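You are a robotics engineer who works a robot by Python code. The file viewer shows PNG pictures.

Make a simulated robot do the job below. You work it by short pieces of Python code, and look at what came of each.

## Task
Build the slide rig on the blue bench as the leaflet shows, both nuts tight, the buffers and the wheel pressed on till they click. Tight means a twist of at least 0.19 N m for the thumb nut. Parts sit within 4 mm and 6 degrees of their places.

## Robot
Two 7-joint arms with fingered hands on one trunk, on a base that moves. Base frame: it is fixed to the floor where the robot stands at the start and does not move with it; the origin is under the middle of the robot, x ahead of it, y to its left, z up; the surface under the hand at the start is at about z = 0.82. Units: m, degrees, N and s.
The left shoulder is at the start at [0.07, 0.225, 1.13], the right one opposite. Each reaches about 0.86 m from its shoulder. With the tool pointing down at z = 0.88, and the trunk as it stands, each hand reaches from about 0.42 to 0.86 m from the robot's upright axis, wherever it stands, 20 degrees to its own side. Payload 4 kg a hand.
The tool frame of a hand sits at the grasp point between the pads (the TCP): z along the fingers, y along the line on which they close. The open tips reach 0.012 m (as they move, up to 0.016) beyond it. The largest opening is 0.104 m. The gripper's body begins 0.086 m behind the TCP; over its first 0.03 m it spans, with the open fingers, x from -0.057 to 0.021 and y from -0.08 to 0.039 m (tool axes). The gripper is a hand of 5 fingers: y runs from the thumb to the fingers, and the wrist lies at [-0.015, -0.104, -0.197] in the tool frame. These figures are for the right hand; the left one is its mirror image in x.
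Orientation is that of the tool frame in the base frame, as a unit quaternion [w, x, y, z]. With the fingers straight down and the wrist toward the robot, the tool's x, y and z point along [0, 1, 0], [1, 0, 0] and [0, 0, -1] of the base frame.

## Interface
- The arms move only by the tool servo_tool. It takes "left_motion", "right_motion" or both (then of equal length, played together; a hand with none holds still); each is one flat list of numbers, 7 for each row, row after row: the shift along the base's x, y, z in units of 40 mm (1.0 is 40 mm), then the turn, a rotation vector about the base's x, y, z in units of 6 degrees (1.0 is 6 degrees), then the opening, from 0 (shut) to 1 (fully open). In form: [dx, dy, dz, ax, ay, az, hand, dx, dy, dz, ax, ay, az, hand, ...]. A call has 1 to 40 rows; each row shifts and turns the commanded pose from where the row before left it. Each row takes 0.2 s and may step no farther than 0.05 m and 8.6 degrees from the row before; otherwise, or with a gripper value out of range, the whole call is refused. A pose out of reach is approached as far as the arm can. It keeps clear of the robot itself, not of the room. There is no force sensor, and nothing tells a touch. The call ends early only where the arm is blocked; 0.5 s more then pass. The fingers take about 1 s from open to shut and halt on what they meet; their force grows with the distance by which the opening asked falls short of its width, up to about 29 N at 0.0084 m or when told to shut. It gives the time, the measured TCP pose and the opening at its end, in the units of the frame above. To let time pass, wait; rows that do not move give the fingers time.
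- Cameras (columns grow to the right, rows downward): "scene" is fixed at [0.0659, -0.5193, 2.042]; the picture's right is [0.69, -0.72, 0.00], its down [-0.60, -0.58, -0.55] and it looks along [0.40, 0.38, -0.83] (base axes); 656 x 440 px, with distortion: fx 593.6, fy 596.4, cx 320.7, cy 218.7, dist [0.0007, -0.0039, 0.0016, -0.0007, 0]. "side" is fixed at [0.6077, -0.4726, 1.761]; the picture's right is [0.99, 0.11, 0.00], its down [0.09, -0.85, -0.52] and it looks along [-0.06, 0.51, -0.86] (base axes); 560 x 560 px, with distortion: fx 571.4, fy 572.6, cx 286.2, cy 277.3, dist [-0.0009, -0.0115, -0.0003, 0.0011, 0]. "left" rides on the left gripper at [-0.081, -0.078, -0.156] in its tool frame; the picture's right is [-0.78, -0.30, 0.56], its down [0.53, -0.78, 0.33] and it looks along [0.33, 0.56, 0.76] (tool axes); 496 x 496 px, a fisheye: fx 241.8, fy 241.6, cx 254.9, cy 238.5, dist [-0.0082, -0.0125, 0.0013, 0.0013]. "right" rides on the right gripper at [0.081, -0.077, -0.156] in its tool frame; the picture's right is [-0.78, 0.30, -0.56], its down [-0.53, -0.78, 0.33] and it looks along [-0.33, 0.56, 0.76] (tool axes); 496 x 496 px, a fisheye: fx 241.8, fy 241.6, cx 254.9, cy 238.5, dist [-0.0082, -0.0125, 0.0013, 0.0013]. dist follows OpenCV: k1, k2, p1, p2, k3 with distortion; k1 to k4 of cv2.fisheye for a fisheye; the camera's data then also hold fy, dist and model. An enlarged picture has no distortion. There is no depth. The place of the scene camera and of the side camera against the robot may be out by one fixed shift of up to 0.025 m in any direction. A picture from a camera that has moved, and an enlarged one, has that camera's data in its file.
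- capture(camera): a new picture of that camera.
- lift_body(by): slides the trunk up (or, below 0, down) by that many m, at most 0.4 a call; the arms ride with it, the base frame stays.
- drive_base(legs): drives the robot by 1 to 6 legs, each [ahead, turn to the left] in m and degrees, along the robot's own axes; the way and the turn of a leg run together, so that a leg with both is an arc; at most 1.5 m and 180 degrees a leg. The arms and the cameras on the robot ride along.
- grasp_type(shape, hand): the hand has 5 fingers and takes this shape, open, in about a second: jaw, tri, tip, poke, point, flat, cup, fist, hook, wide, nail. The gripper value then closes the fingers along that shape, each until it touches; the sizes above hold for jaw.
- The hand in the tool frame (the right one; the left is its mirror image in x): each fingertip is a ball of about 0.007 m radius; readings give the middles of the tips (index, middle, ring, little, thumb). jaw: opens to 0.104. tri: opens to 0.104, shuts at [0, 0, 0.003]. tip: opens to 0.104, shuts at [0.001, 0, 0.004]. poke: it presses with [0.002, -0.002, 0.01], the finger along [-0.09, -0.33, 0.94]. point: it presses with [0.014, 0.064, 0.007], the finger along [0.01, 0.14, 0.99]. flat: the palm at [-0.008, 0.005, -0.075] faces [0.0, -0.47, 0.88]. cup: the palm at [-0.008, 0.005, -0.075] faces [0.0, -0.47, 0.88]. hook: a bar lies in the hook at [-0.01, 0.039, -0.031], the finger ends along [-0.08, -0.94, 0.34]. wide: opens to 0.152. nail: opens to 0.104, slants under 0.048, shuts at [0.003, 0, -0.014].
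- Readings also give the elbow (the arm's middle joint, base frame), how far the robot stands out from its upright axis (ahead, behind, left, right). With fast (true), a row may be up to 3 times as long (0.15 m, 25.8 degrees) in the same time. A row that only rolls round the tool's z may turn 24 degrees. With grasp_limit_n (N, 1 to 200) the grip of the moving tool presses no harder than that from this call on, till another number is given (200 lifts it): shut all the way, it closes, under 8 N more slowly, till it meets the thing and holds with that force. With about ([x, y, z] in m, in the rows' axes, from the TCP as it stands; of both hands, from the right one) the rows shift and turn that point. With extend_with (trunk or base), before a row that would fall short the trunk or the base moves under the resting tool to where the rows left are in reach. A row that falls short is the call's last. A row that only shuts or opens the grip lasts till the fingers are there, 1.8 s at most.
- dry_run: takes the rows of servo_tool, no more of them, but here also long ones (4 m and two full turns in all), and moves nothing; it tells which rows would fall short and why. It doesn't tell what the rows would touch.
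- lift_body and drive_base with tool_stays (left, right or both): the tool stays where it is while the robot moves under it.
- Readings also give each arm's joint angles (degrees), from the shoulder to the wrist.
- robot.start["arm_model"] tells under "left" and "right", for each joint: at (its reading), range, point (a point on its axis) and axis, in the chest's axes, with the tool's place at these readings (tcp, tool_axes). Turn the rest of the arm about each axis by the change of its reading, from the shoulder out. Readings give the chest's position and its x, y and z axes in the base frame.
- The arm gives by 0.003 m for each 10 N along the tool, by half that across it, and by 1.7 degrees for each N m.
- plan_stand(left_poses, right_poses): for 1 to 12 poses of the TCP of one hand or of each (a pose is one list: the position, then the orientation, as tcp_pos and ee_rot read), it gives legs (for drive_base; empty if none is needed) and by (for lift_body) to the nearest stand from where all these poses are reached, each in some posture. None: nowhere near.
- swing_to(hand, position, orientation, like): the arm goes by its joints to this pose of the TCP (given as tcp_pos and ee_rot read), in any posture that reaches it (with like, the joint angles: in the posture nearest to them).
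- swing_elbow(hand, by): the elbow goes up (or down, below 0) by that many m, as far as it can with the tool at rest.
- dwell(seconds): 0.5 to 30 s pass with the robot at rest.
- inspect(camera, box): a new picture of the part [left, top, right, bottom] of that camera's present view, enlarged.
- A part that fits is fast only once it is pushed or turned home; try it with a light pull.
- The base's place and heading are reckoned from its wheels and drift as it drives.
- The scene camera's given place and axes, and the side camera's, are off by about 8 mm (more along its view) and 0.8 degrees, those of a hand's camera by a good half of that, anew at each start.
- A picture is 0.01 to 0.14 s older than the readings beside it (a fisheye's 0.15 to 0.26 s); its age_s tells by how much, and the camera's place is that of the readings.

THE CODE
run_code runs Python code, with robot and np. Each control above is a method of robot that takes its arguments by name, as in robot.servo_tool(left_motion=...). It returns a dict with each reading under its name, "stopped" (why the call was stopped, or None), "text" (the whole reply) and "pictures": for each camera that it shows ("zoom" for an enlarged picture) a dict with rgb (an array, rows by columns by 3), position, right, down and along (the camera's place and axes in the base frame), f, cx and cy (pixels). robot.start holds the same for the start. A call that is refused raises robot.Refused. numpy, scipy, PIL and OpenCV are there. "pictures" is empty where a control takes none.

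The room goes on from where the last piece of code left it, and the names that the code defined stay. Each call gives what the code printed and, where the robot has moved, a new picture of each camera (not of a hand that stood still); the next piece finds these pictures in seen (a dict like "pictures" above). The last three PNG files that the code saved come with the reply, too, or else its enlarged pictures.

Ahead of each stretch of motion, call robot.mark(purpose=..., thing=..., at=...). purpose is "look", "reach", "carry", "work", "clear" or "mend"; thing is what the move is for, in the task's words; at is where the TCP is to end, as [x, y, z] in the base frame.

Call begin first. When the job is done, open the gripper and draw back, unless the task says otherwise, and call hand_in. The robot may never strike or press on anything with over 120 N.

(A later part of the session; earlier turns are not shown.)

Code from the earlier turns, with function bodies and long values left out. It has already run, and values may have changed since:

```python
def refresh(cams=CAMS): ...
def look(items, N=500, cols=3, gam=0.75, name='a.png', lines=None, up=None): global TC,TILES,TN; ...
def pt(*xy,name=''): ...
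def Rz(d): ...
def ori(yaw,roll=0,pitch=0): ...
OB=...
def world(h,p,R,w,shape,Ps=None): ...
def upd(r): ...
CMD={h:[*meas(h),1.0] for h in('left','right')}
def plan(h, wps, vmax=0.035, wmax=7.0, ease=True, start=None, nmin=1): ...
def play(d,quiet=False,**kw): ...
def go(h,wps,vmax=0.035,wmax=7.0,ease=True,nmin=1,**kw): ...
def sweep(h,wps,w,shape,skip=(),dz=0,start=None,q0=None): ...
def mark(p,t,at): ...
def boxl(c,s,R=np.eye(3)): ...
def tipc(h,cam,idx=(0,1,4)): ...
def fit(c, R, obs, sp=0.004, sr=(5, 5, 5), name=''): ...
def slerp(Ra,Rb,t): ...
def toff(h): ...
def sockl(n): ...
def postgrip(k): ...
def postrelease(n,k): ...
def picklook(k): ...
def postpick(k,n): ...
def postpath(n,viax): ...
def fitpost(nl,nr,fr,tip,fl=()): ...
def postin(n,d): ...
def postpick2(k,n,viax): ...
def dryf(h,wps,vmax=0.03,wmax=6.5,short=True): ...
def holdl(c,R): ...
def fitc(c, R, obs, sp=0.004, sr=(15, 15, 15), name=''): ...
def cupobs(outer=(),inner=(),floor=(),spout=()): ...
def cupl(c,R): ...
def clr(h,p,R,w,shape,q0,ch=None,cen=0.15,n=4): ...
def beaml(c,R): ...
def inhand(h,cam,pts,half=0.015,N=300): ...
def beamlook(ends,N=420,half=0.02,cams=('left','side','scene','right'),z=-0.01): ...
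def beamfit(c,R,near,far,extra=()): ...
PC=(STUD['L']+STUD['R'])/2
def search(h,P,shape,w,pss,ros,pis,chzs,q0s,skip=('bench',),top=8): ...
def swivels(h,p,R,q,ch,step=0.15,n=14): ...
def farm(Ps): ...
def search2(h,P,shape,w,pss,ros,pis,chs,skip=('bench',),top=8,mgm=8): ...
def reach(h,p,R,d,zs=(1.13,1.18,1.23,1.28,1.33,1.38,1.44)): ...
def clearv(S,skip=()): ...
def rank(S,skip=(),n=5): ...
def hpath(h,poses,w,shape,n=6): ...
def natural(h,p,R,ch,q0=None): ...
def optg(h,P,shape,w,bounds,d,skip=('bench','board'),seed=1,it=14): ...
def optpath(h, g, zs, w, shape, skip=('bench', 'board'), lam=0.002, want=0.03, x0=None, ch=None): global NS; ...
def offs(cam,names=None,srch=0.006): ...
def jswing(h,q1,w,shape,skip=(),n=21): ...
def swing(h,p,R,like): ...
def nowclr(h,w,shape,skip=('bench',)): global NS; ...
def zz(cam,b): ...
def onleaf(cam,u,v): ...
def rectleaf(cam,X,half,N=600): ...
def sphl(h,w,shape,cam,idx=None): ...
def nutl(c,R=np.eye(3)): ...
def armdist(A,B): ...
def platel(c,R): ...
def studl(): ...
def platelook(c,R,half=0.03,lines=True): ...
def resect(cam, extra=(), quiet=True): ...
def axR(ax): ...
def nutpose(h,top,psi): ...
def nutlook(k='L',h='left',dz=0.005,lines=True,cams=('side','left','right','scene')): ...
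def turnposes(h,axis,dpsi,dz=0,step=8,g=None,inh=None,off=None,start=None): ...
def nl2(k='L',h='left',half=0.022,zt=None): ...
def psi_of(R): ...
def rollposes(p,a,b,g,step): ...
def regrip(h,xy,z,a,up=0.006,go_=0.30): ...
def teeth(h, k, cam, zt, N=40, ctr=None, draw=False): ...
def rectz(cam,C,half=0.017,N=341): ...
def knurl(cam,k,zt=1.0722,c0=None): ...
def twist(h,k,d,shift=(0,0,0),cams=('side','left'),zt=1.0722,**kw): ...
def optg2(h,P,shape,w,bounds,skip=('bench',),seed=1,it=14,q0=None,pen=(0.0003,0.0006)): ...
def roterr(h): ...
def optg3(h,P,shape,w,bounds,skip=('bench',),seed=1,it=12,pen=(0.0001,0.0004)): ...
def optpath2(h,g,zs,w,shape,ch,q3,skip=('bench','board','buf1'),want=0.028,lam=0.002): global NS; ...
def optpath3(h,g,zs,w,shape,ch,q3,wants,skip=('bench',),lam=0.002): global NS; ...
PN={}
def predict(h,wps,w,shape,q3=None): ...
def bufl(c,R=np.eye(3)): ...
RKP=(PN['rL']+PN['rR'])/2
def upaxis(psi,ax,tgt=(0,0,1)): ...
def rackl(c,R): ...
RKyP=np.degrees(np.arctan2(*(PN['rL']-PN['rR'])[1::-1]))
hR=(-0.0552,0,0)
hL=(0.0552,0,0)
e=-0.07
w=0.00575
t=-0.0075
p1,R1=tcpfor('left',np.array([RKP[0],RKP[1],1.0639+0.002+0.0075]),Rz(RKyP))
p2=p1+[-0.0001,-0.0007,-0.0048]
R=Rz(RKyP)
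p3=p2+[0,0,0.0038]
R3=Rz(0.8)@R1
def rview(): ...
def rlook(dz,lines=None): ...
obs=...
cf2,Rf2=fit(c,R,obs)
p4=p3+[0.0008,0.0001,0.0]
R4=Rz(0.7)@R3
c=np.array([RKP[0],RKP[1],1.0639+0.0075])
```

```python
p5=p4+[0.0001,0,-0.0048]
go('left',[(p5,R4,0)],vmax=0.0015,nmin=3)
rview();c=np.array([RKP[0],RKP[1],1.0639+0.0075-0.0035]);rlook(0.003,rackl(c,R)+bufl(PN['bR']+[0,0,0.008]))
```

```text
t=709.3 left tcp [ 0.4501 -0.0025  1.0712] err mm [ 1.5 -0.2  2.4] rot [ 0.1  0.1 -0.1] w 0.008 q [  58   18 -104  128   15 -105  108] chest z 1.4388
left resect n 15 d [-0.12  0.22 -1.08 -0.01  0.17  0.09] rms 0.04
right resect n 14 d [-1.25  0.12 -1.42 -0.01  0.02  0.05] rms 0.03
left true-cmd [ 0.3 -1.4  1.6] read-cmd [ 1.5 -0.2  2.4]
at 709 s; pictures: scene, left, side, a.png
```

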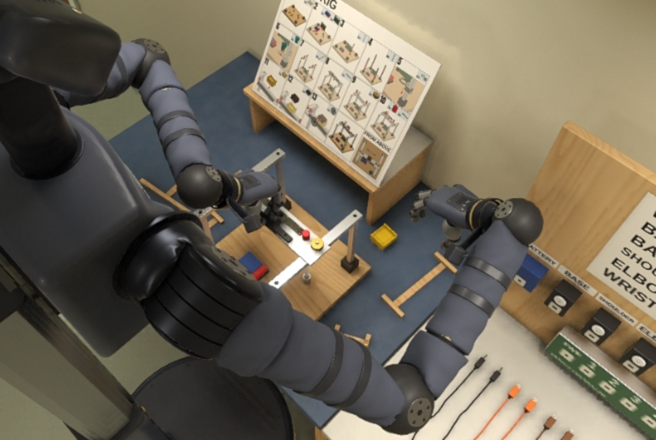

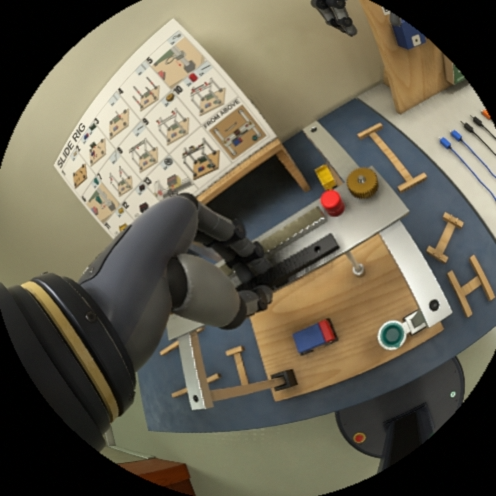

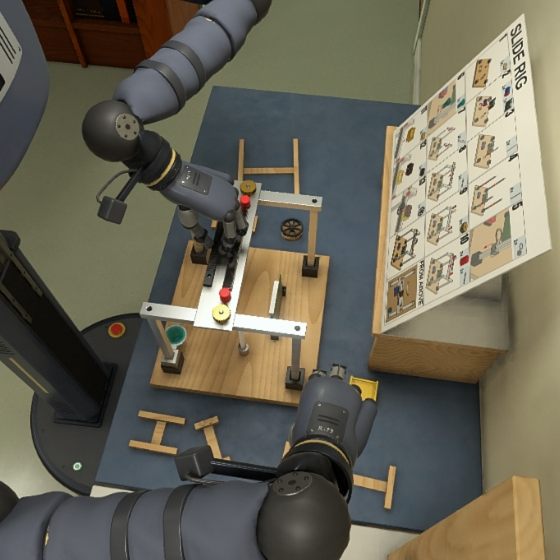

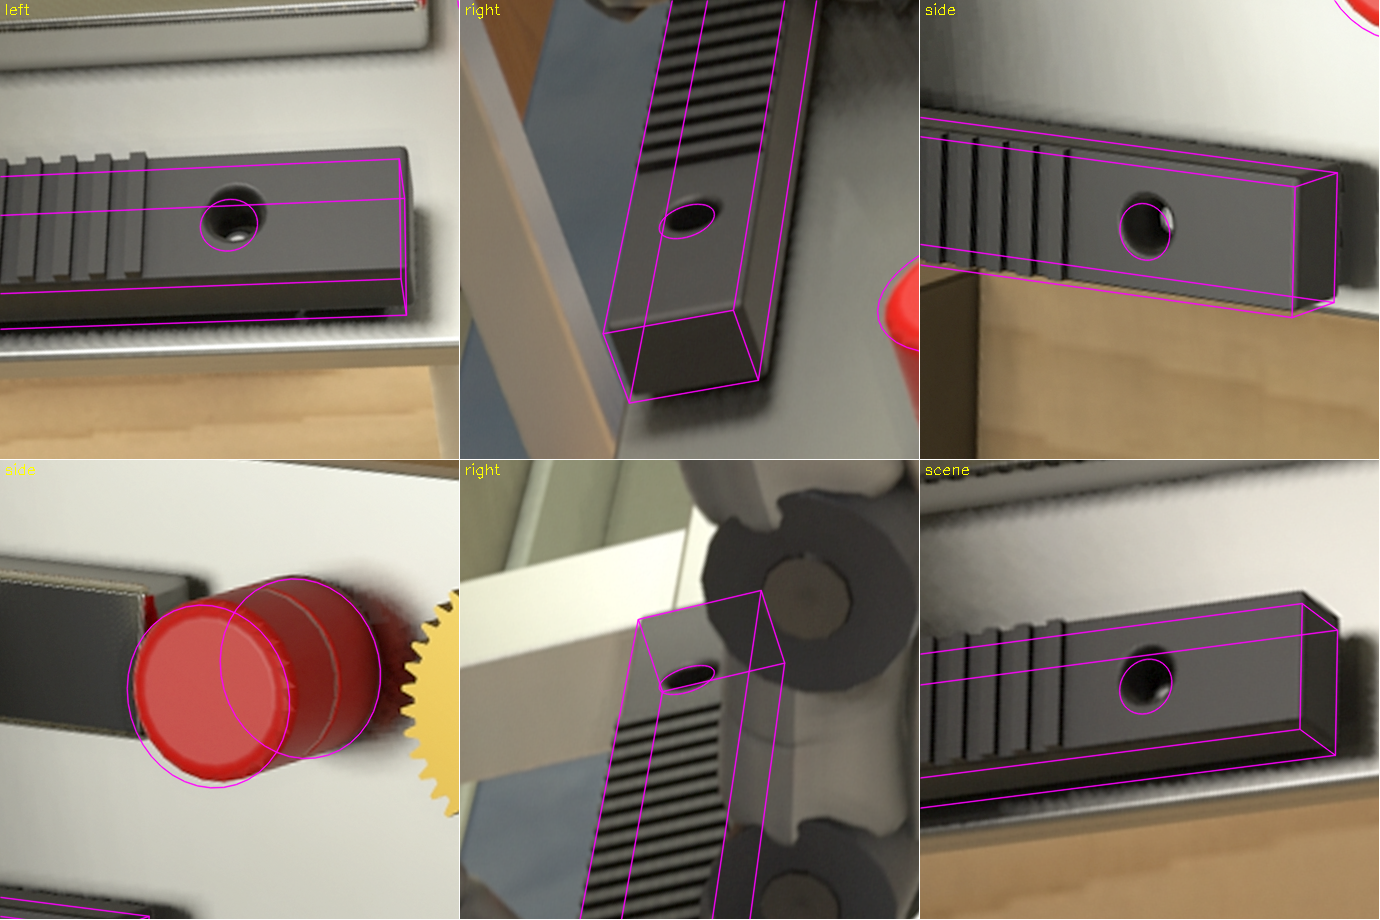

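```python
mark('clear','rack',p5+[0,0,0.04])
go('left',[(p5+[0,0,0.0005],R4,0.15)],nmin=2)
rview();c=np.array([RKP[0],RKP[1],1.0576+0.0075]);rlook(0.001,rackl(c,R)+bufl(PN['bR']+[0,0,0.008]))
```

```text
t=710.6 left tcp [ 0.4488 -0.0045  1.0706] err mm [ 0.2 -2.2  1.3] rot [ 0.1  0.1 -0.1] w 0.0133 q [  58   17 -104  128   15 -105  109] chest z 1.4397
left resect n 15 d [ 0.38  0.67 -1.4   0.01  0.04 -0.09] rms 0.04
right resect n 14 d [-1.26  0.2  -1.45 -0.01  0.03  0.04] rms 0.04
left true-cmd [-1.1 -1.8  1. ] read-cmd [ 0.2 -2.2  1.3]
at 711 s; pictures: scene, left, side, a.png
```

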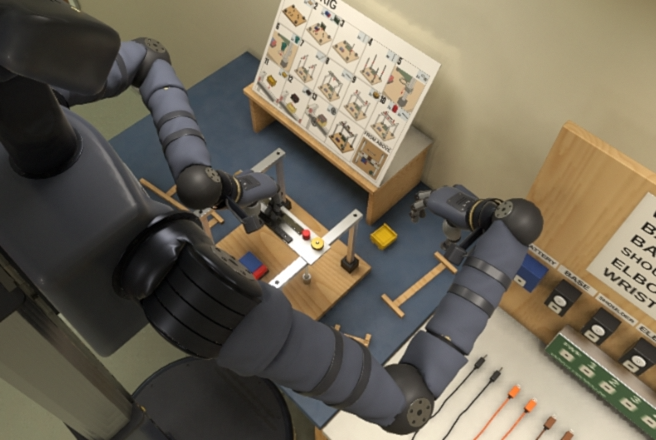

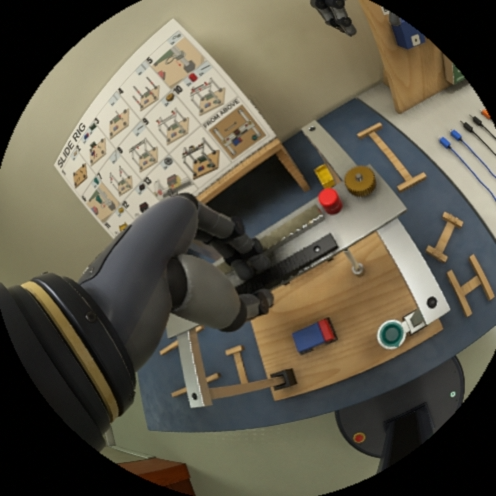

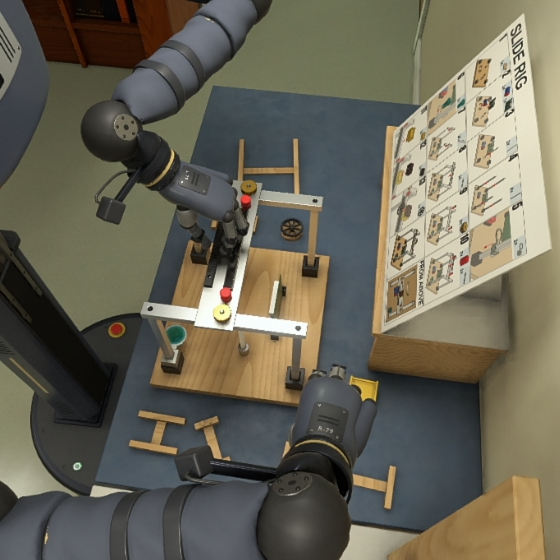

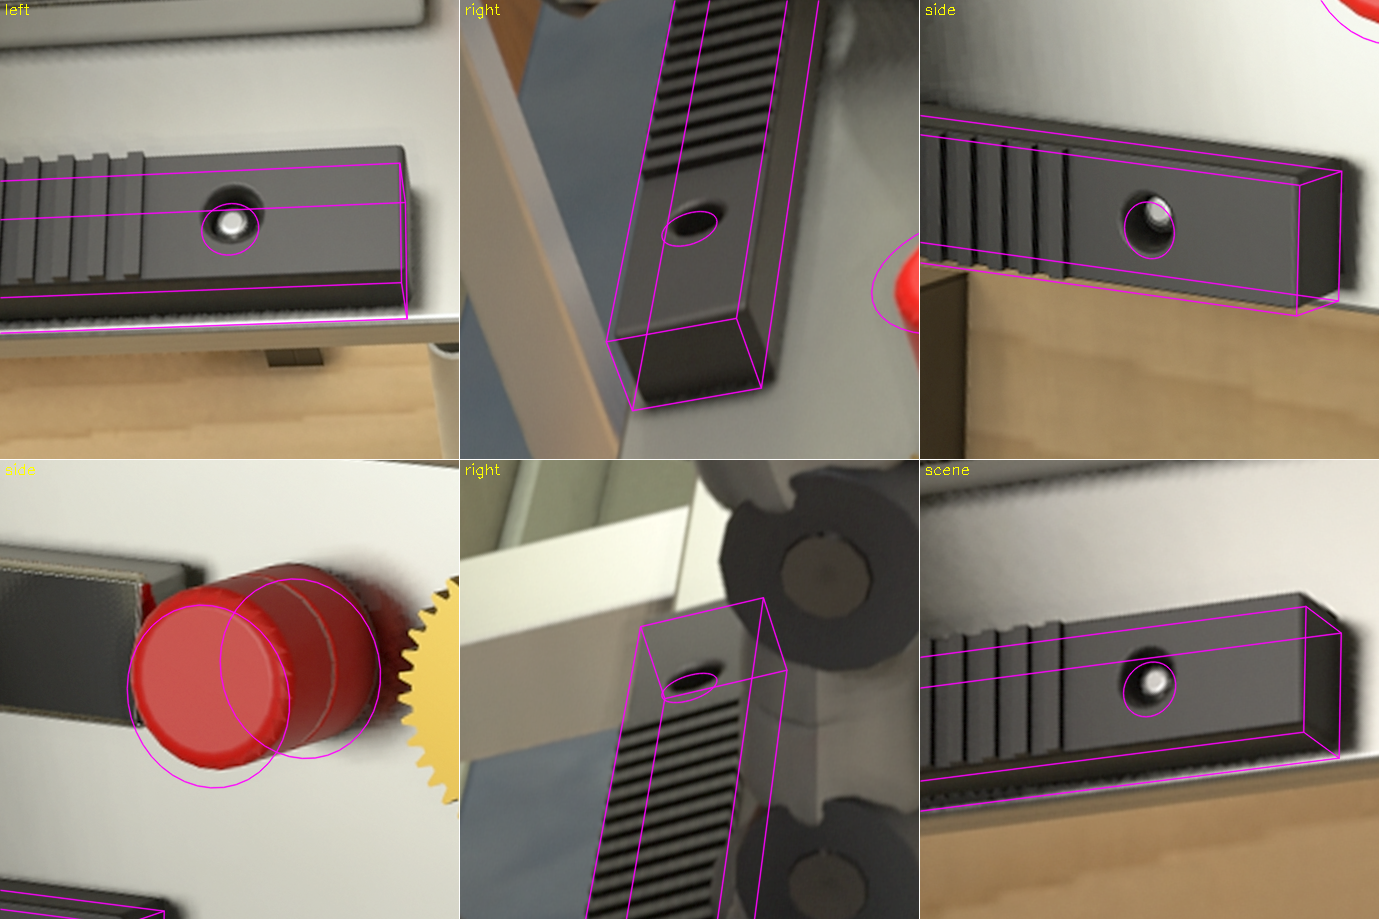

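```python
p6=p5+[0,0,0.045]
go('left',[(p5+[0,0,0.012],R4,0.15),(p6,R4,0.15)],vmax=0.012)
rview();c=np.array([RKP[0],RKP[1],1.0576+0.0075]);rlook(0.001,rackl(c,R)+bufl(PN['bR']+[0,0,0.008]))
import shutil;shutil.copy('a.png','b.png')
cc=np.array([0.70,-0.127,0.83])
look([(cam,cc,0.042) for cam in ('left','right','side','scene')],N=650,cols=2)
```

```text
t=712.3 left tcp [ 0.4483 -0.0021  1.1159] err mm [-0.3  0.2  2.1] rot [ 0.1  0.1 -0.1] w 0.0136 q [  62   17  -99  133   22 -111  108] chest z 1.4381
left resect n 13 d [-0.69  1.1  -1.36  0.07  0.05 -0.04] rms 0.04
right resect n 14 d [-1.51  0.25 -1.31  0.    0.02  0.05] rms 0.04
left true-cmd [-0.2 -0.7  1.5] read-cmd [-0.3  0.2  2.1]
at 712 s; pictures: scene, left, side, b.png, a.png
```

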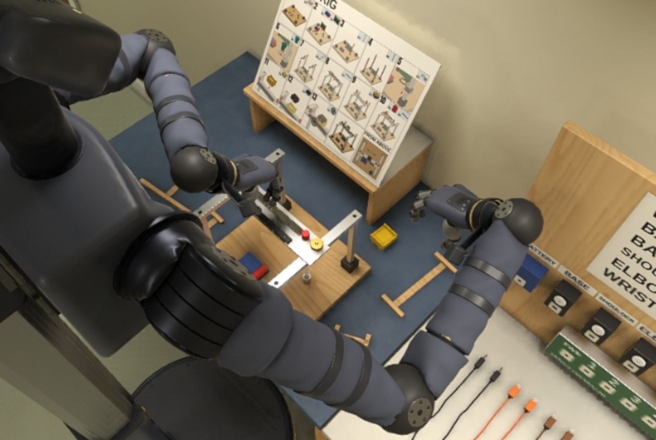

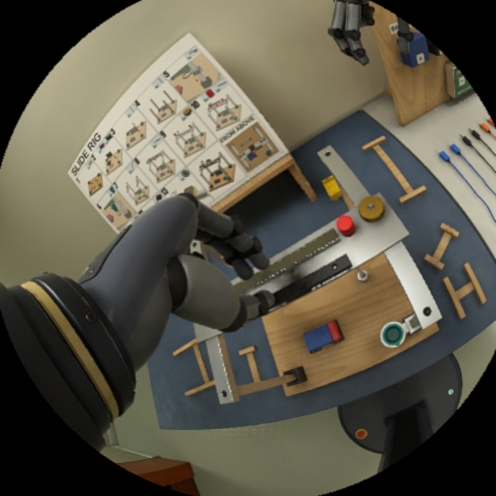

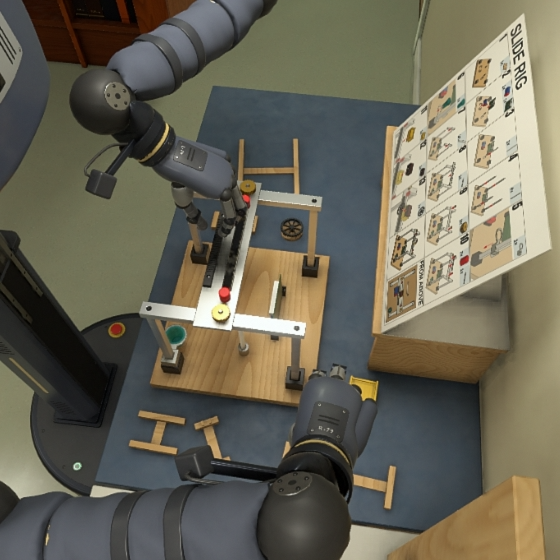

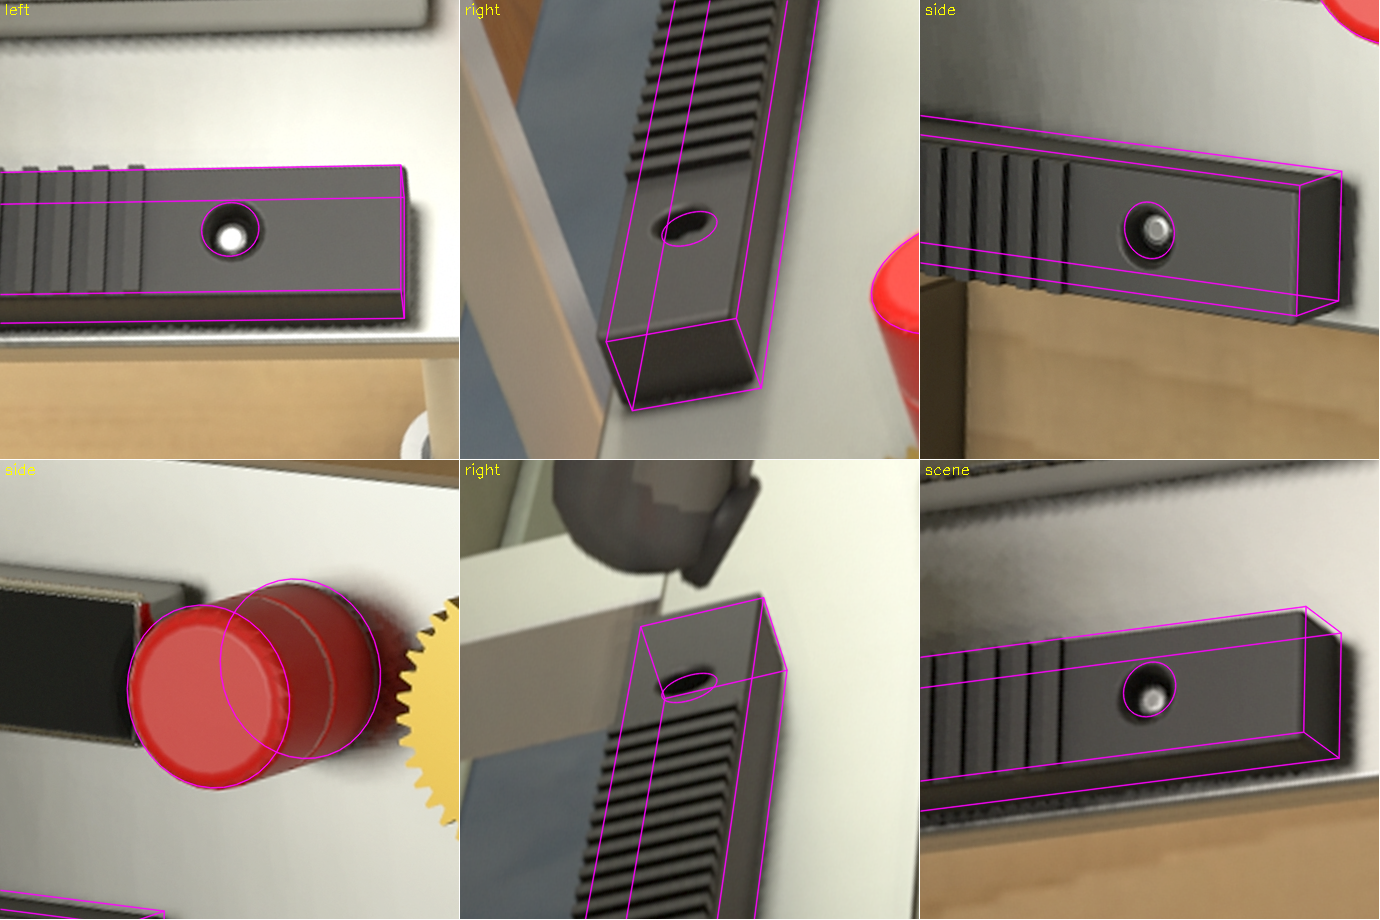

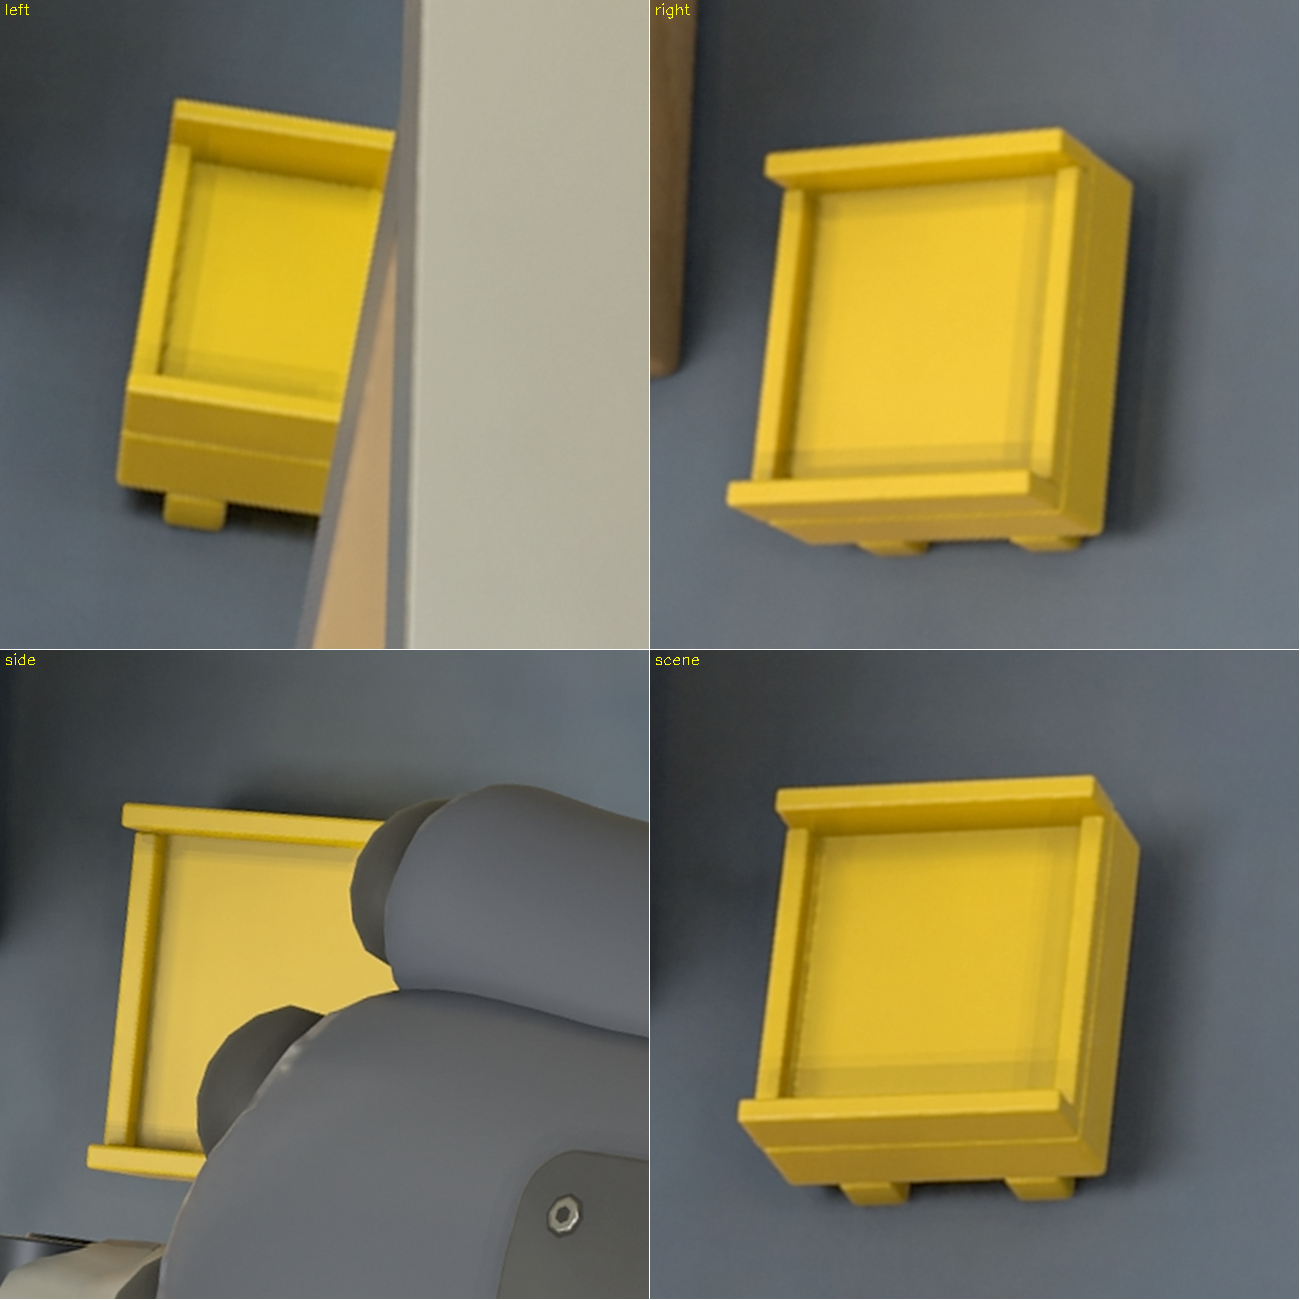

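```python
OB['rack']=(np.array([RKP[0],RKP[1],1.0622]),np.array([0.07,0.006,0.0046]),Rz(RKyP))
Cq={}
for n,pp in dict(tFL=[(177,99),(767,154),(125,803),(778,790)],tFR=[(1061,127),(1094,776)],tNL=[(128,389),(727,503),(87,1166),(739,1119)],tNR=[(1029,492),(1059,1108)],
 bNL=[(117,483),(812,545),(792,1185)],bNR=[(1103,533),(1105,1175)],bFR=[(1133,182),(1139,848)],fNR=[(1060,510),(1077,1138)],fNL=[(123,431),(770,523),(766,1150)],
 r1L=[(166,524),(885,555),(858,1205)],r1R=[(222,530),(927,553),(907,1203)],r2L=[(1036,550),(1020,1200)],r2R=[(1080,548),(1073,1198)],lip=[(191,150),(804,191),(810,829),(155,835)]).items(): Cq[n]=pt(*pp,name=n)
cen=(Cq['tFL']+Cq['tFR']+Cq['tNL']+Cq['tNR'])/4;ax=Cq['tFL']-Cq['tNL']+Cq['tFR']-Cq['tNR'];cy=np.degrees(np.arctan2(ax[1],ax[0]));print(cen,cy)
for n in Cq: print(n,((Rz(cy).T@(Cq[n]-[cen[0],cen[1],0.821]))*1000).round(1))
```

```text
tFL [ 0.7212 -0.1061  0.8479] err [0.1 0.1 0.2 0.1]
tFR [ 0.7169 -0.1486  0.8476] err [0.1 0.1]
tNL [ 0.6748 -0.1011  0.8479] err [0.1 0.  0.1 0.1]
tNR [ 0.6701 -0.1439  0.8479] err [0.1 0.1]
bNL [ 0.6749 -0.1012  0.8269] err [0.3 0.3 0.1]
bNR [ 0.6706 -0.1434  0.8264] err [0. 0.]
bFR [ 0.7173 -0.148   0.8256] err [0.1 0.1]
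fNR [ 0.6705 -0.1433  0.8382] err [0. 0.]
fNL [ 0.6751 -0.1013  0.8378] err [0.5 0.3 0.2]
r1L [ 0.6745 -0.1079  0.8193] err [0.1 0.2 0.1]
r1R [ 0.6734 -0.1149  0.8205] err [0.1 0.1 0.1]
r2L [ 0.6725 -0.1296  0.8183] err [0.2 0.2]
r2R [ 0.671  -0.1372  0.8203] err [0.1 0.1]
lip [ 0.7177 -0.1084  0.8424] err [0.2 0.  0.3 0.2]
[ 0.6957 -0.1249  0.8478] -5.91248812051933
tFL [23.4 21.4 26.9]
tFR [ 23.5 -21.4  26.6]
tNL [-23.3  21.5  26.9]
tNR [-23.6 -21.5  26.9]
bNL [-23.1  21.4   5.9]
bNR [-23.1 -20.9   5.4]
bFR [ 23.9 -20.7   4.6]
fNR [-23.2 -20.8  17.2]
fNL [-23.   21.4  16.8]
r1L [-22.8  14.8  -1.7]
r1R [-23.3   7.7  -0.5]
r2L [-22.6  -7.   -2.7]
r2R [-23.3 -14.7  -0.7]
lip [20.1 18.7 21.4]
at 712 s; pictures: none, as the robot has not moved
```

```python
CC=np.array([cen[0],cen[1],0.827]);CY=cy   # model origin: centre of the body's underside
def carl(c,R):
    L=boxl(c+R@[0,0,0.0055],[0.047,0.043,0.011],R)
    for s in(1,-1): L+=boxl(c+R@[s*0.022,0,0.016],[0.003,0.043,0.010],R)+boxl(c+R@[0,s*0.011,-0.003],[0.047,0.007,0.006],R)
    return L
for k in ['legR','shelf','leaf','carr']: print(k,OB[k][0],OB[k][1],np.degrees(np.arctan2(OB[k][2][1,0],OB[k][2][0,0])))
pg=np.array([cen[0],cen[1],0.8412])
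for sh in('tri','tip'):
  for w in (0.043,0.052):
    for pit in (0,-10,10):
        Rg=ori(90+CY,0,pit);print(sh,w,pit,rank(world('right',pg,Rg,w,sh),('bench','carr'),3))
Rg=ori(90+CY)
print(reach('right',pg,Rg,0.1107))
pp=np.array([PC[0],PC[1],1.0656+0.0142])
print(reach('right',pp,ori(-1.47),0.1107),reach('right',pp+[0,0,0.04],ori(-1.47),0.1107))
look([('right',np.array([0.71,-0.08,0.84]),0.05),('side',np.array([0.71,-0.08,0.88]),0.1),('scene',np.array([0.71,-0.08,0.88]),0.1)],N=460,cols=3,lines=carl(CC,Rz(CY))+boxl(OB['legR'][0],OB['legR'][1]*2,OB['legR'][2])+boxl(OB['shelf'][0],OB['shelf'][1]*2,OB['shelf'][2]))
```

```text
legR [ 0.803 -0.072  0.895] [0.098 0.008 0.08 ] -1.4000000000000001
shelf [0.795 0.141 0.973] [0.102 0.226 0.01 ] -1.4000000000000001
leaf [0.7813 0.1273 1.1202] [0.21  0.152 0.004] -91.34620304149834
carr [ 0.7   -0.127  0.833] [0.024 0.024 0.014] 0.0
tri 0.043 0 [(-2, 'legR', 6), (28, 'shelf', 17), (51, 'leaf', 17)]
tri 0.043 -10 [(4, 'legR', 6), (34, 'shelf', 17), (55, 'leaf', 17)]
tri 0.043 10 [(-10, 'legR', 7), (22, 'shelf', 18), (24, 'psFR', 29)]
tri 0.052 0 [(-6, 'legR', 6), (28, 'shelf', 17), (51, 'leaf', 17)]
tri 0.052 -10 [(1, 'legR', 6), (34, 'shelf', 17), (55, 'leaf', 17)]
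tri 0.052 10 [(-12, 'legR', 7), (22, 'shelf', 18), (24, 'psFR', 29)]
tip 0.043 0 [(1, 'legR', 3), (28, 'shelf', 15), (51, 'leaf', 15)]
tip 0.043 -10 [(6, 'legR', 2), (34, 'shelf', 15), (55, 'leaf', 15)]
tip 0.043 10 [(-5, 'legR', 18), (22, 'shelf', 16), (24, 'psFR', 27)]
tip 0.052 0 [(-1, 'legR', 2), (28, 'shelf', 15), (51, 'leaf', 15)]
tip 0.052 -10 [(3, 'legR', 2), (34, 'shelf', 15), (55, 'leaf', 15)]
tip 0.052 10 [(-5, 'legR', 18), (22, 'shelf', 16), (24, 'psFR', 27)]
[53, 56, 56, 53, 48, 33, -1]
[16, 12, 10, 9, 10, 13, 18] [21, 15, 12, 10, 9, 10, 14]
at 712 s; pictures: a.png
```

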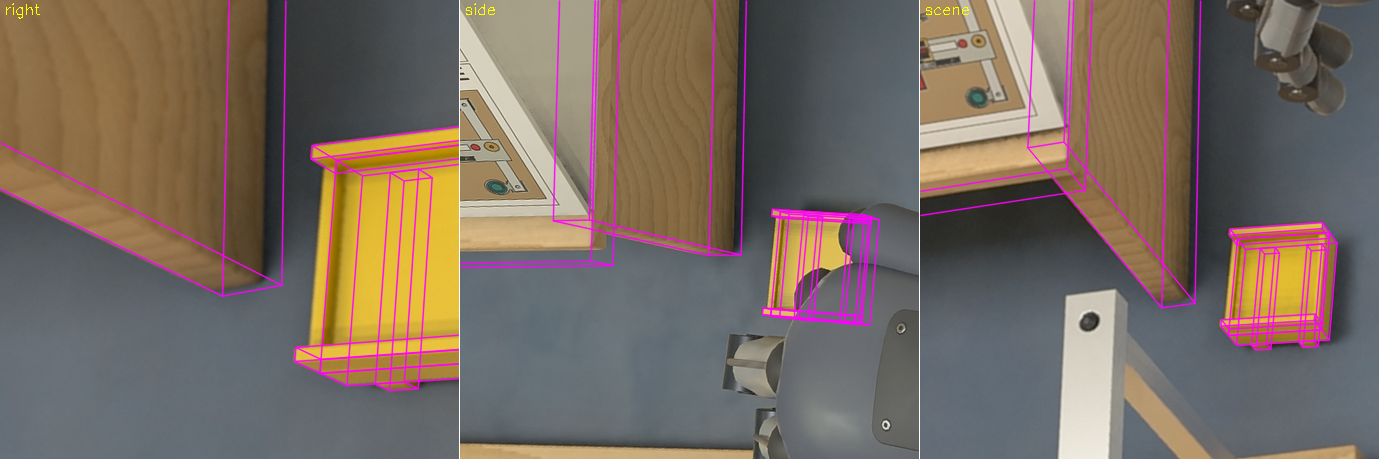

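```python
lg=pt((263,279),(736,253),(1189,300),name='leg corner')
top=pt((607,249),(1073,170),name='shelf corner')
look([('right',np.array([0.71,-0.075,0.825]),0.025),('side',np.array([0.71,-0.075,0.825]),0.025),('scene',np.array([0.71,-0.075,0.825]),0.025)],N=460,cols=3,lines=[[lg],[lg,lg+[0,0,0.1]],[lg,lg+[0.1,-0.0025,0]]])
```

```text
leg corner [ 0.7049 -0.0765  0.8195] err [0.8 0.7 0.5]
shelf corner [ 0.6937 -0.0811  0.969 ] err [1.5 1.5]
at 712 s; pictures: a.png
```

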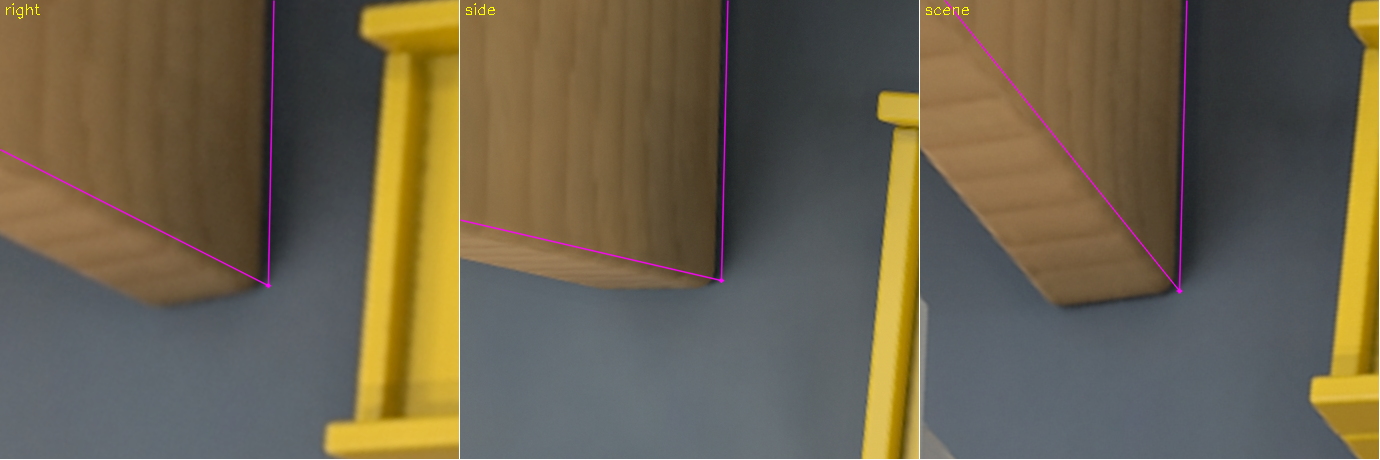

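```python
for pit in (-12,-16,-20):
  for dx in (0,-0.004):
    Rg=ori(90+CY,0,pit);P=CC+Rz(CY)@[dx,0,0.0105];pg=P-Rg@[0,0,0.0035]
    T=[pg+Rg@np.array(v) for v in([0.009,0.028,0.004],[-0.009,0.028,0.004],[0,-0.028,0.003])]
    print(pit,dx,rank(world('right',pg,Rg,0.053,'tri'),('bench','carr'),4),[round((t_[2]-0.821)*1000,1) for t_ in T],reach('right',pg,Rg,0.1107,zs=(1.33,1.36,1.38)))
```

```text
-12 0 [(2, 'legR', 6), (36, 'shelf', 17), (55, 'plrest', 13), (57, 'leaf', 17)] [np.float64(21.8), np.float64(21.8), np.float64(11.2)] [43, 32, 21]
-12 -0.004 [(2, 'legR', 6), (36, 'shelf', 17), (55, 'plrest', 13), (56, 'leaf', 20)] [np.float64(21.8), np.float64(21.8), np.float64(11.2)] [45, 35, 25]
-16 0 [(5, 'legR', 6), (41, 'shelf', 17), (53, 'plrest', 14), (60, 'leaf', 17)] [np.float64(23.7), np.float64(23.7), np.float64(9.3)] [39, 27, 9]
-16 -0.004 [(5, 'legR', 6), (41, 'shelf', 17), (53, 'plrest', 14), (60, 'leaf', 20)] [np.float64(23.7), np.float64(23.7), np.float64(9.3)] [41, 30, 17]
-20 0 [(8, 'legR', 5), (46, 'shelf', 17), (50, 'plrest', 14), (55, 'stand', 28)] [np.float64(25.6), np.float64(25.6), np.float64(7.4)] [35, 20, -1]
-20 -0.004 [(7, 'legR', 5), (45, 'shelf', 17), (50, 'plrest', 14), (57, 'stand', 28)] [np.float64(25.6), np.float64(25.6), np.float64(7.4)] [38, 24, -1]
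at 712 s; pictures: none, as the robot has not moved
```

```python
for ro in (-20,-14,14,20):
  for dx in (0,-0.004):
    Rg=ori(90+CY,ro,0);P=CC+Rz(CY)@[dx,0,0.0105];pg=P-Rg@[0,0,0.0035]
    T=[pg+Rg@np.array(v) for v in([0.009,0.028,0.004],[-0.009,0.028,0.004],[0,-0.028,0.003])]
    print(ro,dx,rank(world('right',pg,Rg,0.053,'tri'),('bench','carr'),4),[float(round((t_[2]-0.821)*1000,1)) for t_ in T],reach('right',pg,Rg,0.1107,zs=(1.33,1.36,1.38,1.41,1.44)))
```

```text
-20 0 [(-1, 'legR', 6), (21, 'shelf', 23), (43, 'leaf', 23), (47, 'psFR', 26)] [13.0, 19.1, 17.0] [58, 55, 53, 49, 42]
-20 -0.004 [(1, 'legR', 5), (21, 'shelf', 23), (42, 'leaf', 23), (44, 'psFR', 26)] [13.0, 19.1, 17.0] [58, 55, 53, 50, 44]
-14 0 [(-5, 'legR', 6), (23, 'shelf', 23), (45, 'leaf', 23), (47, 'psFR', 29)] [13.8, 18.2, 17.0] [55, 53, 50, 46, 34]
-14 -0.004 [(-1, 'legR', 6), (23, 'shelf', 23), (44, 'leaf', 23), (47, 'psFR', 29)] [13.8, 18.2, 17.0] [56, 53, 51, 47, 37]
14 0 [(-5, 'legR', 6), (31, 'shelf', 17), (53, 'leaf', 17), (60, 'plrest', 13)] [18.2, 13.8, 17.0] [-1, -1, -1, -1, -1]
14 -0.004 [(-6, 'legR', 6), (30, 'shelf', 17), (52, 'leaf', 17), (60, 'plrest', 13)] [18.2, 13.8, 17.0] [15, -1, -1, -1, -1]
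20 0 [(-6, 'legR', 2), (33, 'shelf', 17), (57, 'leaf', 17), (60, 'plrest', 13)] [19.1, 13.0, 17.0] [-1, -1, -1, -1, -1]
20 -0.004 [(-5, 'legR', 6), (33, 'shelf', 17), (56, 'leaf', 17), (60, 'plrest', 13)] [19.1, 13.0, 17.0] [-1, -1, -1, -1, -1]
at 712 s; pictures: none, as the robot has not moved
```

```python
for sh in('tip','tri'):
 for ro,pit,dx in ((-20,0,0),(-20,-3,-0.002),(-25,-3,-0.002),(-25,-4,-0.005),(-30,-3,-0.003)):
    Rg=ori(90+CY,ro,pit);P=CC+Rz(CY)@[dx,0,0.0110];pg=P-Rg@[0,0,0.0035]
    T=[pg+Rg@np.array(v) for v in([0.009 if sh=='tri' else 0.003,0.028,0.004],[-0.009,0.028,0.004],[0,-0.028,0.003])]
    Rp=Rz(-91.47-CY)@Rg;pp=np.array([PC[0],PC[1],1.0656])+Rz(-91.47-CY)@(pg-CC)
    print(sh,ro,pit,dx,rank(world('right',pg,Rg,0.053,sh),('bench','carr'),3),[float(round((t_[2]-0.821)*1000,1)) for t_ in T],reach('right',pg,Rg,0.1107,zs=(1.44,)),'place',rank(world('right',pp,Rp,0.05,sh),(),3),reach('right',pp,Rp,0.1107,zs=(1.44,)),reach('right',pp+[0,0,0.04],Rp,0.1107,zs=(1.44,)))
```

```text
tip -20 0 0 [(7, 'legR', 1), (21, 'shelf', 21), (42, 'leaf', 21)] [15.5, 19.6, 17.5] [42] place [(4, 'rack', 10), (12, 'top', 10), (19, 'rail', 0)] [17] [18]
tip -20 -3 -0.002 [(9, 'legR', 1), (23, 'shelf', 21), (43, 'leaf', 21)] [16.9, 21.0, 16.1] [41] place [(2, 'rack', 10), (11, 'top', 10), (20, 'rail', 10)] [16] [16]
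tip -25 -3 -0.002 [(11, 'legR', 1), (22, 'shelf', 21), (41, 'psFR', 17)] [16.6, 21.7, 16.1] [45] place [(2, 'rack', 10), (11, 'top', 10), (20, 'rail', 10)] [13] [12]
tip -25 -4 -0.005 [(13, 'legR', 0), (23, 'shelf', 21), (39, 'psFR', 16)] [17.1, 22.1, 15.7] [45] place [(2, 'rack', 10), (10, 'top', 10), (19, 'rail', 10)] [12] [12]
tip -30 -3 -0.003 [(11, 'legR', 0), (22, 'shelf', 21), (33, 'psFR', 17)] [16.3, 22.3, 16.2] [48] place [(2, 'rack', 10), (11, 'top', 10), (20, 'rail', 0)] [10] [9]
tri -20 0 0 [(-1, 'legR', 6), (21, 'shelf', 23), (42, 'leaf', 23)] [13.5, 19.6, 17.5] [42] place [(4, 'rack', 12), (12, 'top', 12), (19, 'rail', 0)] [17] [18]
tri -20 -3 -0.002 [(1, 'legR', 5), (23, 'shelf', 23), (43, 'leaf', 23)] [14.8, 21.0, 16.1] [41] place [(2, 'rack', 12), (11, 'top', 12), (19, 'rail', 0)] [16] [16]
tri -25 -3 -0.002 [(2, 'legR', 5), (22, 'shelf', 23), (41, 'psFR', 19)] [14.1, 21.7, 16.1] [45] place [(2, 'rack', 12), (11, 'top', 12), (19, 'rail', 0)] [13] [12]
tri -25 -4 -0.005 [(4, 'legR', 5), (23, 'shelf', 23), (39, 'psFR', 18)] [14.5, 22.1, 15.7] [45] place [(2, 'rack', 12), (10, 'top', 12), (19, 'rail', 0)] [12] [12]
tri -30 -3 -0.003 [(3, 'legR', 5), (22, 'shelf', 23), (33, 'psFR', 19)] [13.3, 22.3, 16.2] [48] place [(2, 'rack', 12), (11, 'top', 12), (19, 'rail', 0)] [10] [9]
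at 712 s; pictures: none, as the robot has not moved
```

```python
Rg=ori(90+CY,-20,-2);P=CC+Rz(CY)@[-0.001,0,0.0112];pg=P-Rg@[0,0,0.0035]
wR=[(np.array([0.645,-0.20,0.98]),slerp(CMD['right'][1],Rg,0.7),0.55),(pg+[-0.018,-0.018,0.055],Rg,0.53),(pg+[-0.008,-0.003,0.026],Rg,0.53)]
wL=[(np.array([0.49,0.08,1.13]),ori(-15),0.3),(np.array([0.54,0.19,1.11]),ori(-45),0.4),(np.array([0.575,0.26,1.05]),ori(-65),0.5)]
sweep('right',wR,0.056,'tip',skip=('bench',));sweep('right',wR[:1],0.104,'tip',skip=('bench',));predict('right',wR,0.05,'tip');dryf('right',wR)
sweep('left',wL,0.05,'tri',skip=('bench',));dryf('left',wL)
```

```text
sweep right clear (0.0097, 'shelf', 21, 9) margin 33 err 0.0 q [ 29.  19. -40.  56.  74. -44. -94.]
sweep right clear (0.0358, 'beamR', 3, 5) margin 33 err 0.0 q [ 24.  37. -33.  83.  77. -59. -77.]
[ 0.645 -0.2    0.98 ] [ 19.  27. -18.  83.  67. -70. -81.] [(122, 'stand', 0), (174, 'beamR', 0)]
[ 0.676 -0.143  0.896] [ 22.  17. -23.  66.  61. -55. -92.] [(82, 'beamR', 0), (85, 'psFR', 0)]
[ 0.686 -0.128  0.867] [ 25.  13. -24.  56.  62. -52. -98.] [(66, 'beamR', 0), (70, 'psFR', 1)]
12 every row is in reach
sweep left clear (0.0414, 'nutL', 12, 4) margin 5 err 0.0 q [ 53.  67. -79. 102.  97. -40. -43.]
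13 every row is in reach
at 712 s; pictures: scene, side
```

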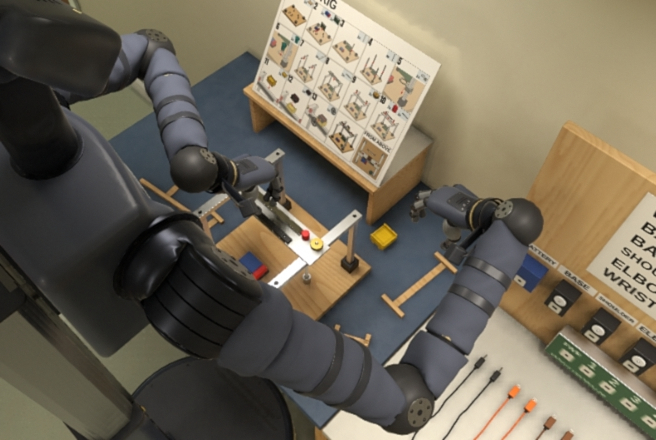

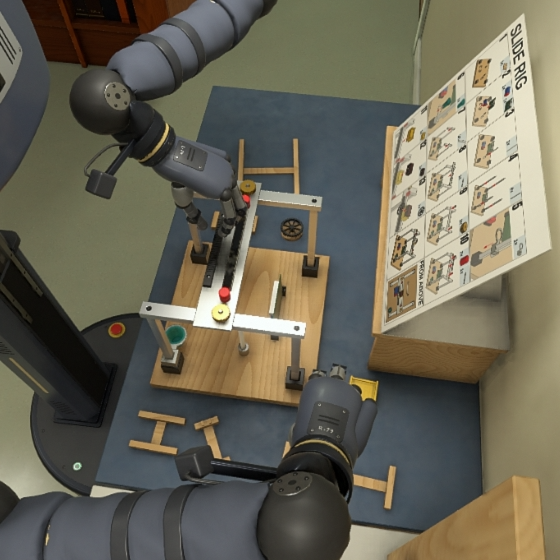

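```python
wR=[(np.array([0.64,-0.21,0.975]),slerp(CMD['right'][1],Rg,0.8),0.55),(pg+[-0.026,-0.026,0.052],Rg,0.53),(pg+[-0.008,-0.003,0.026],Rg,0.53)]
sweep('right',wR,0.056,'tip',skip=('bench',))
mark('reach','carriage',pg)
upd(robot.grasp_type(shape='tip',hand='right'));CMD['right'][2]=1.0
a=plan('right',wR,0.025,6);b=plan('left',wL,0.03,6.5)
play({'right':a,'left':b})
rview();toff('right');nowclr('right',0.055,'tip')
look([(cam,CC+[0,0.01,0.02],0.06) for cam in ('right','side','scene')],N=460,cols=3,lines=carl(CC,Rz(CY))+tipc('right','right',(0,4)))
```

```text
sweep right clear (0.0097, 'shelf', 21, 10) margin 33 err 0.0 q [ 29.  19. -40.  56.  74. -44. -94.]
t=716.5 right tcp [ 0.6857 -0.1287  0.8696] err mm [ 0.2 -0.9  2.1] rot [-0.4 -0.1  0. ] w 0.0547 q [ 25  14 -26  57  63 -51 -96] chest z 1.4373
t=716.5 left tcp [0.5793 0.2582 1.0493] err mm [ 4.3 -1.8 -0.7] rot [-0.3  0.3 -0. ] w 0.051 q [  79   66 -111  102  109  -30  -48] chest z 1.4373
left resect n 16 d [ 1.26  0.21 -1.32 -0.03 -0.18 -0.11] rms 0.12
right resect n 3 d [ 0.56  2.4  -2.31  0.01  0.07 -0.01] rms 0.07
left true-cmd [ 4.2 -1.4 -0.2] read-cmd [ 4.3 -1.8 -0.7]
right true-cmd [ 0.9 -3.   4.1] read-cmd [ 0.2 -0.9  2.1]
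hand [(10, 'shelf', 21), (14, 'carr', 0), (15, 'legR', 21), (22, 'leaf', 21)] forearm [(64, 'beamR', 0), (69, 'psFR', 0)] elbow [0.3347, -0.2971, 1.1492]
at 716 s; pictures: scene, right, left, side, a.png
```

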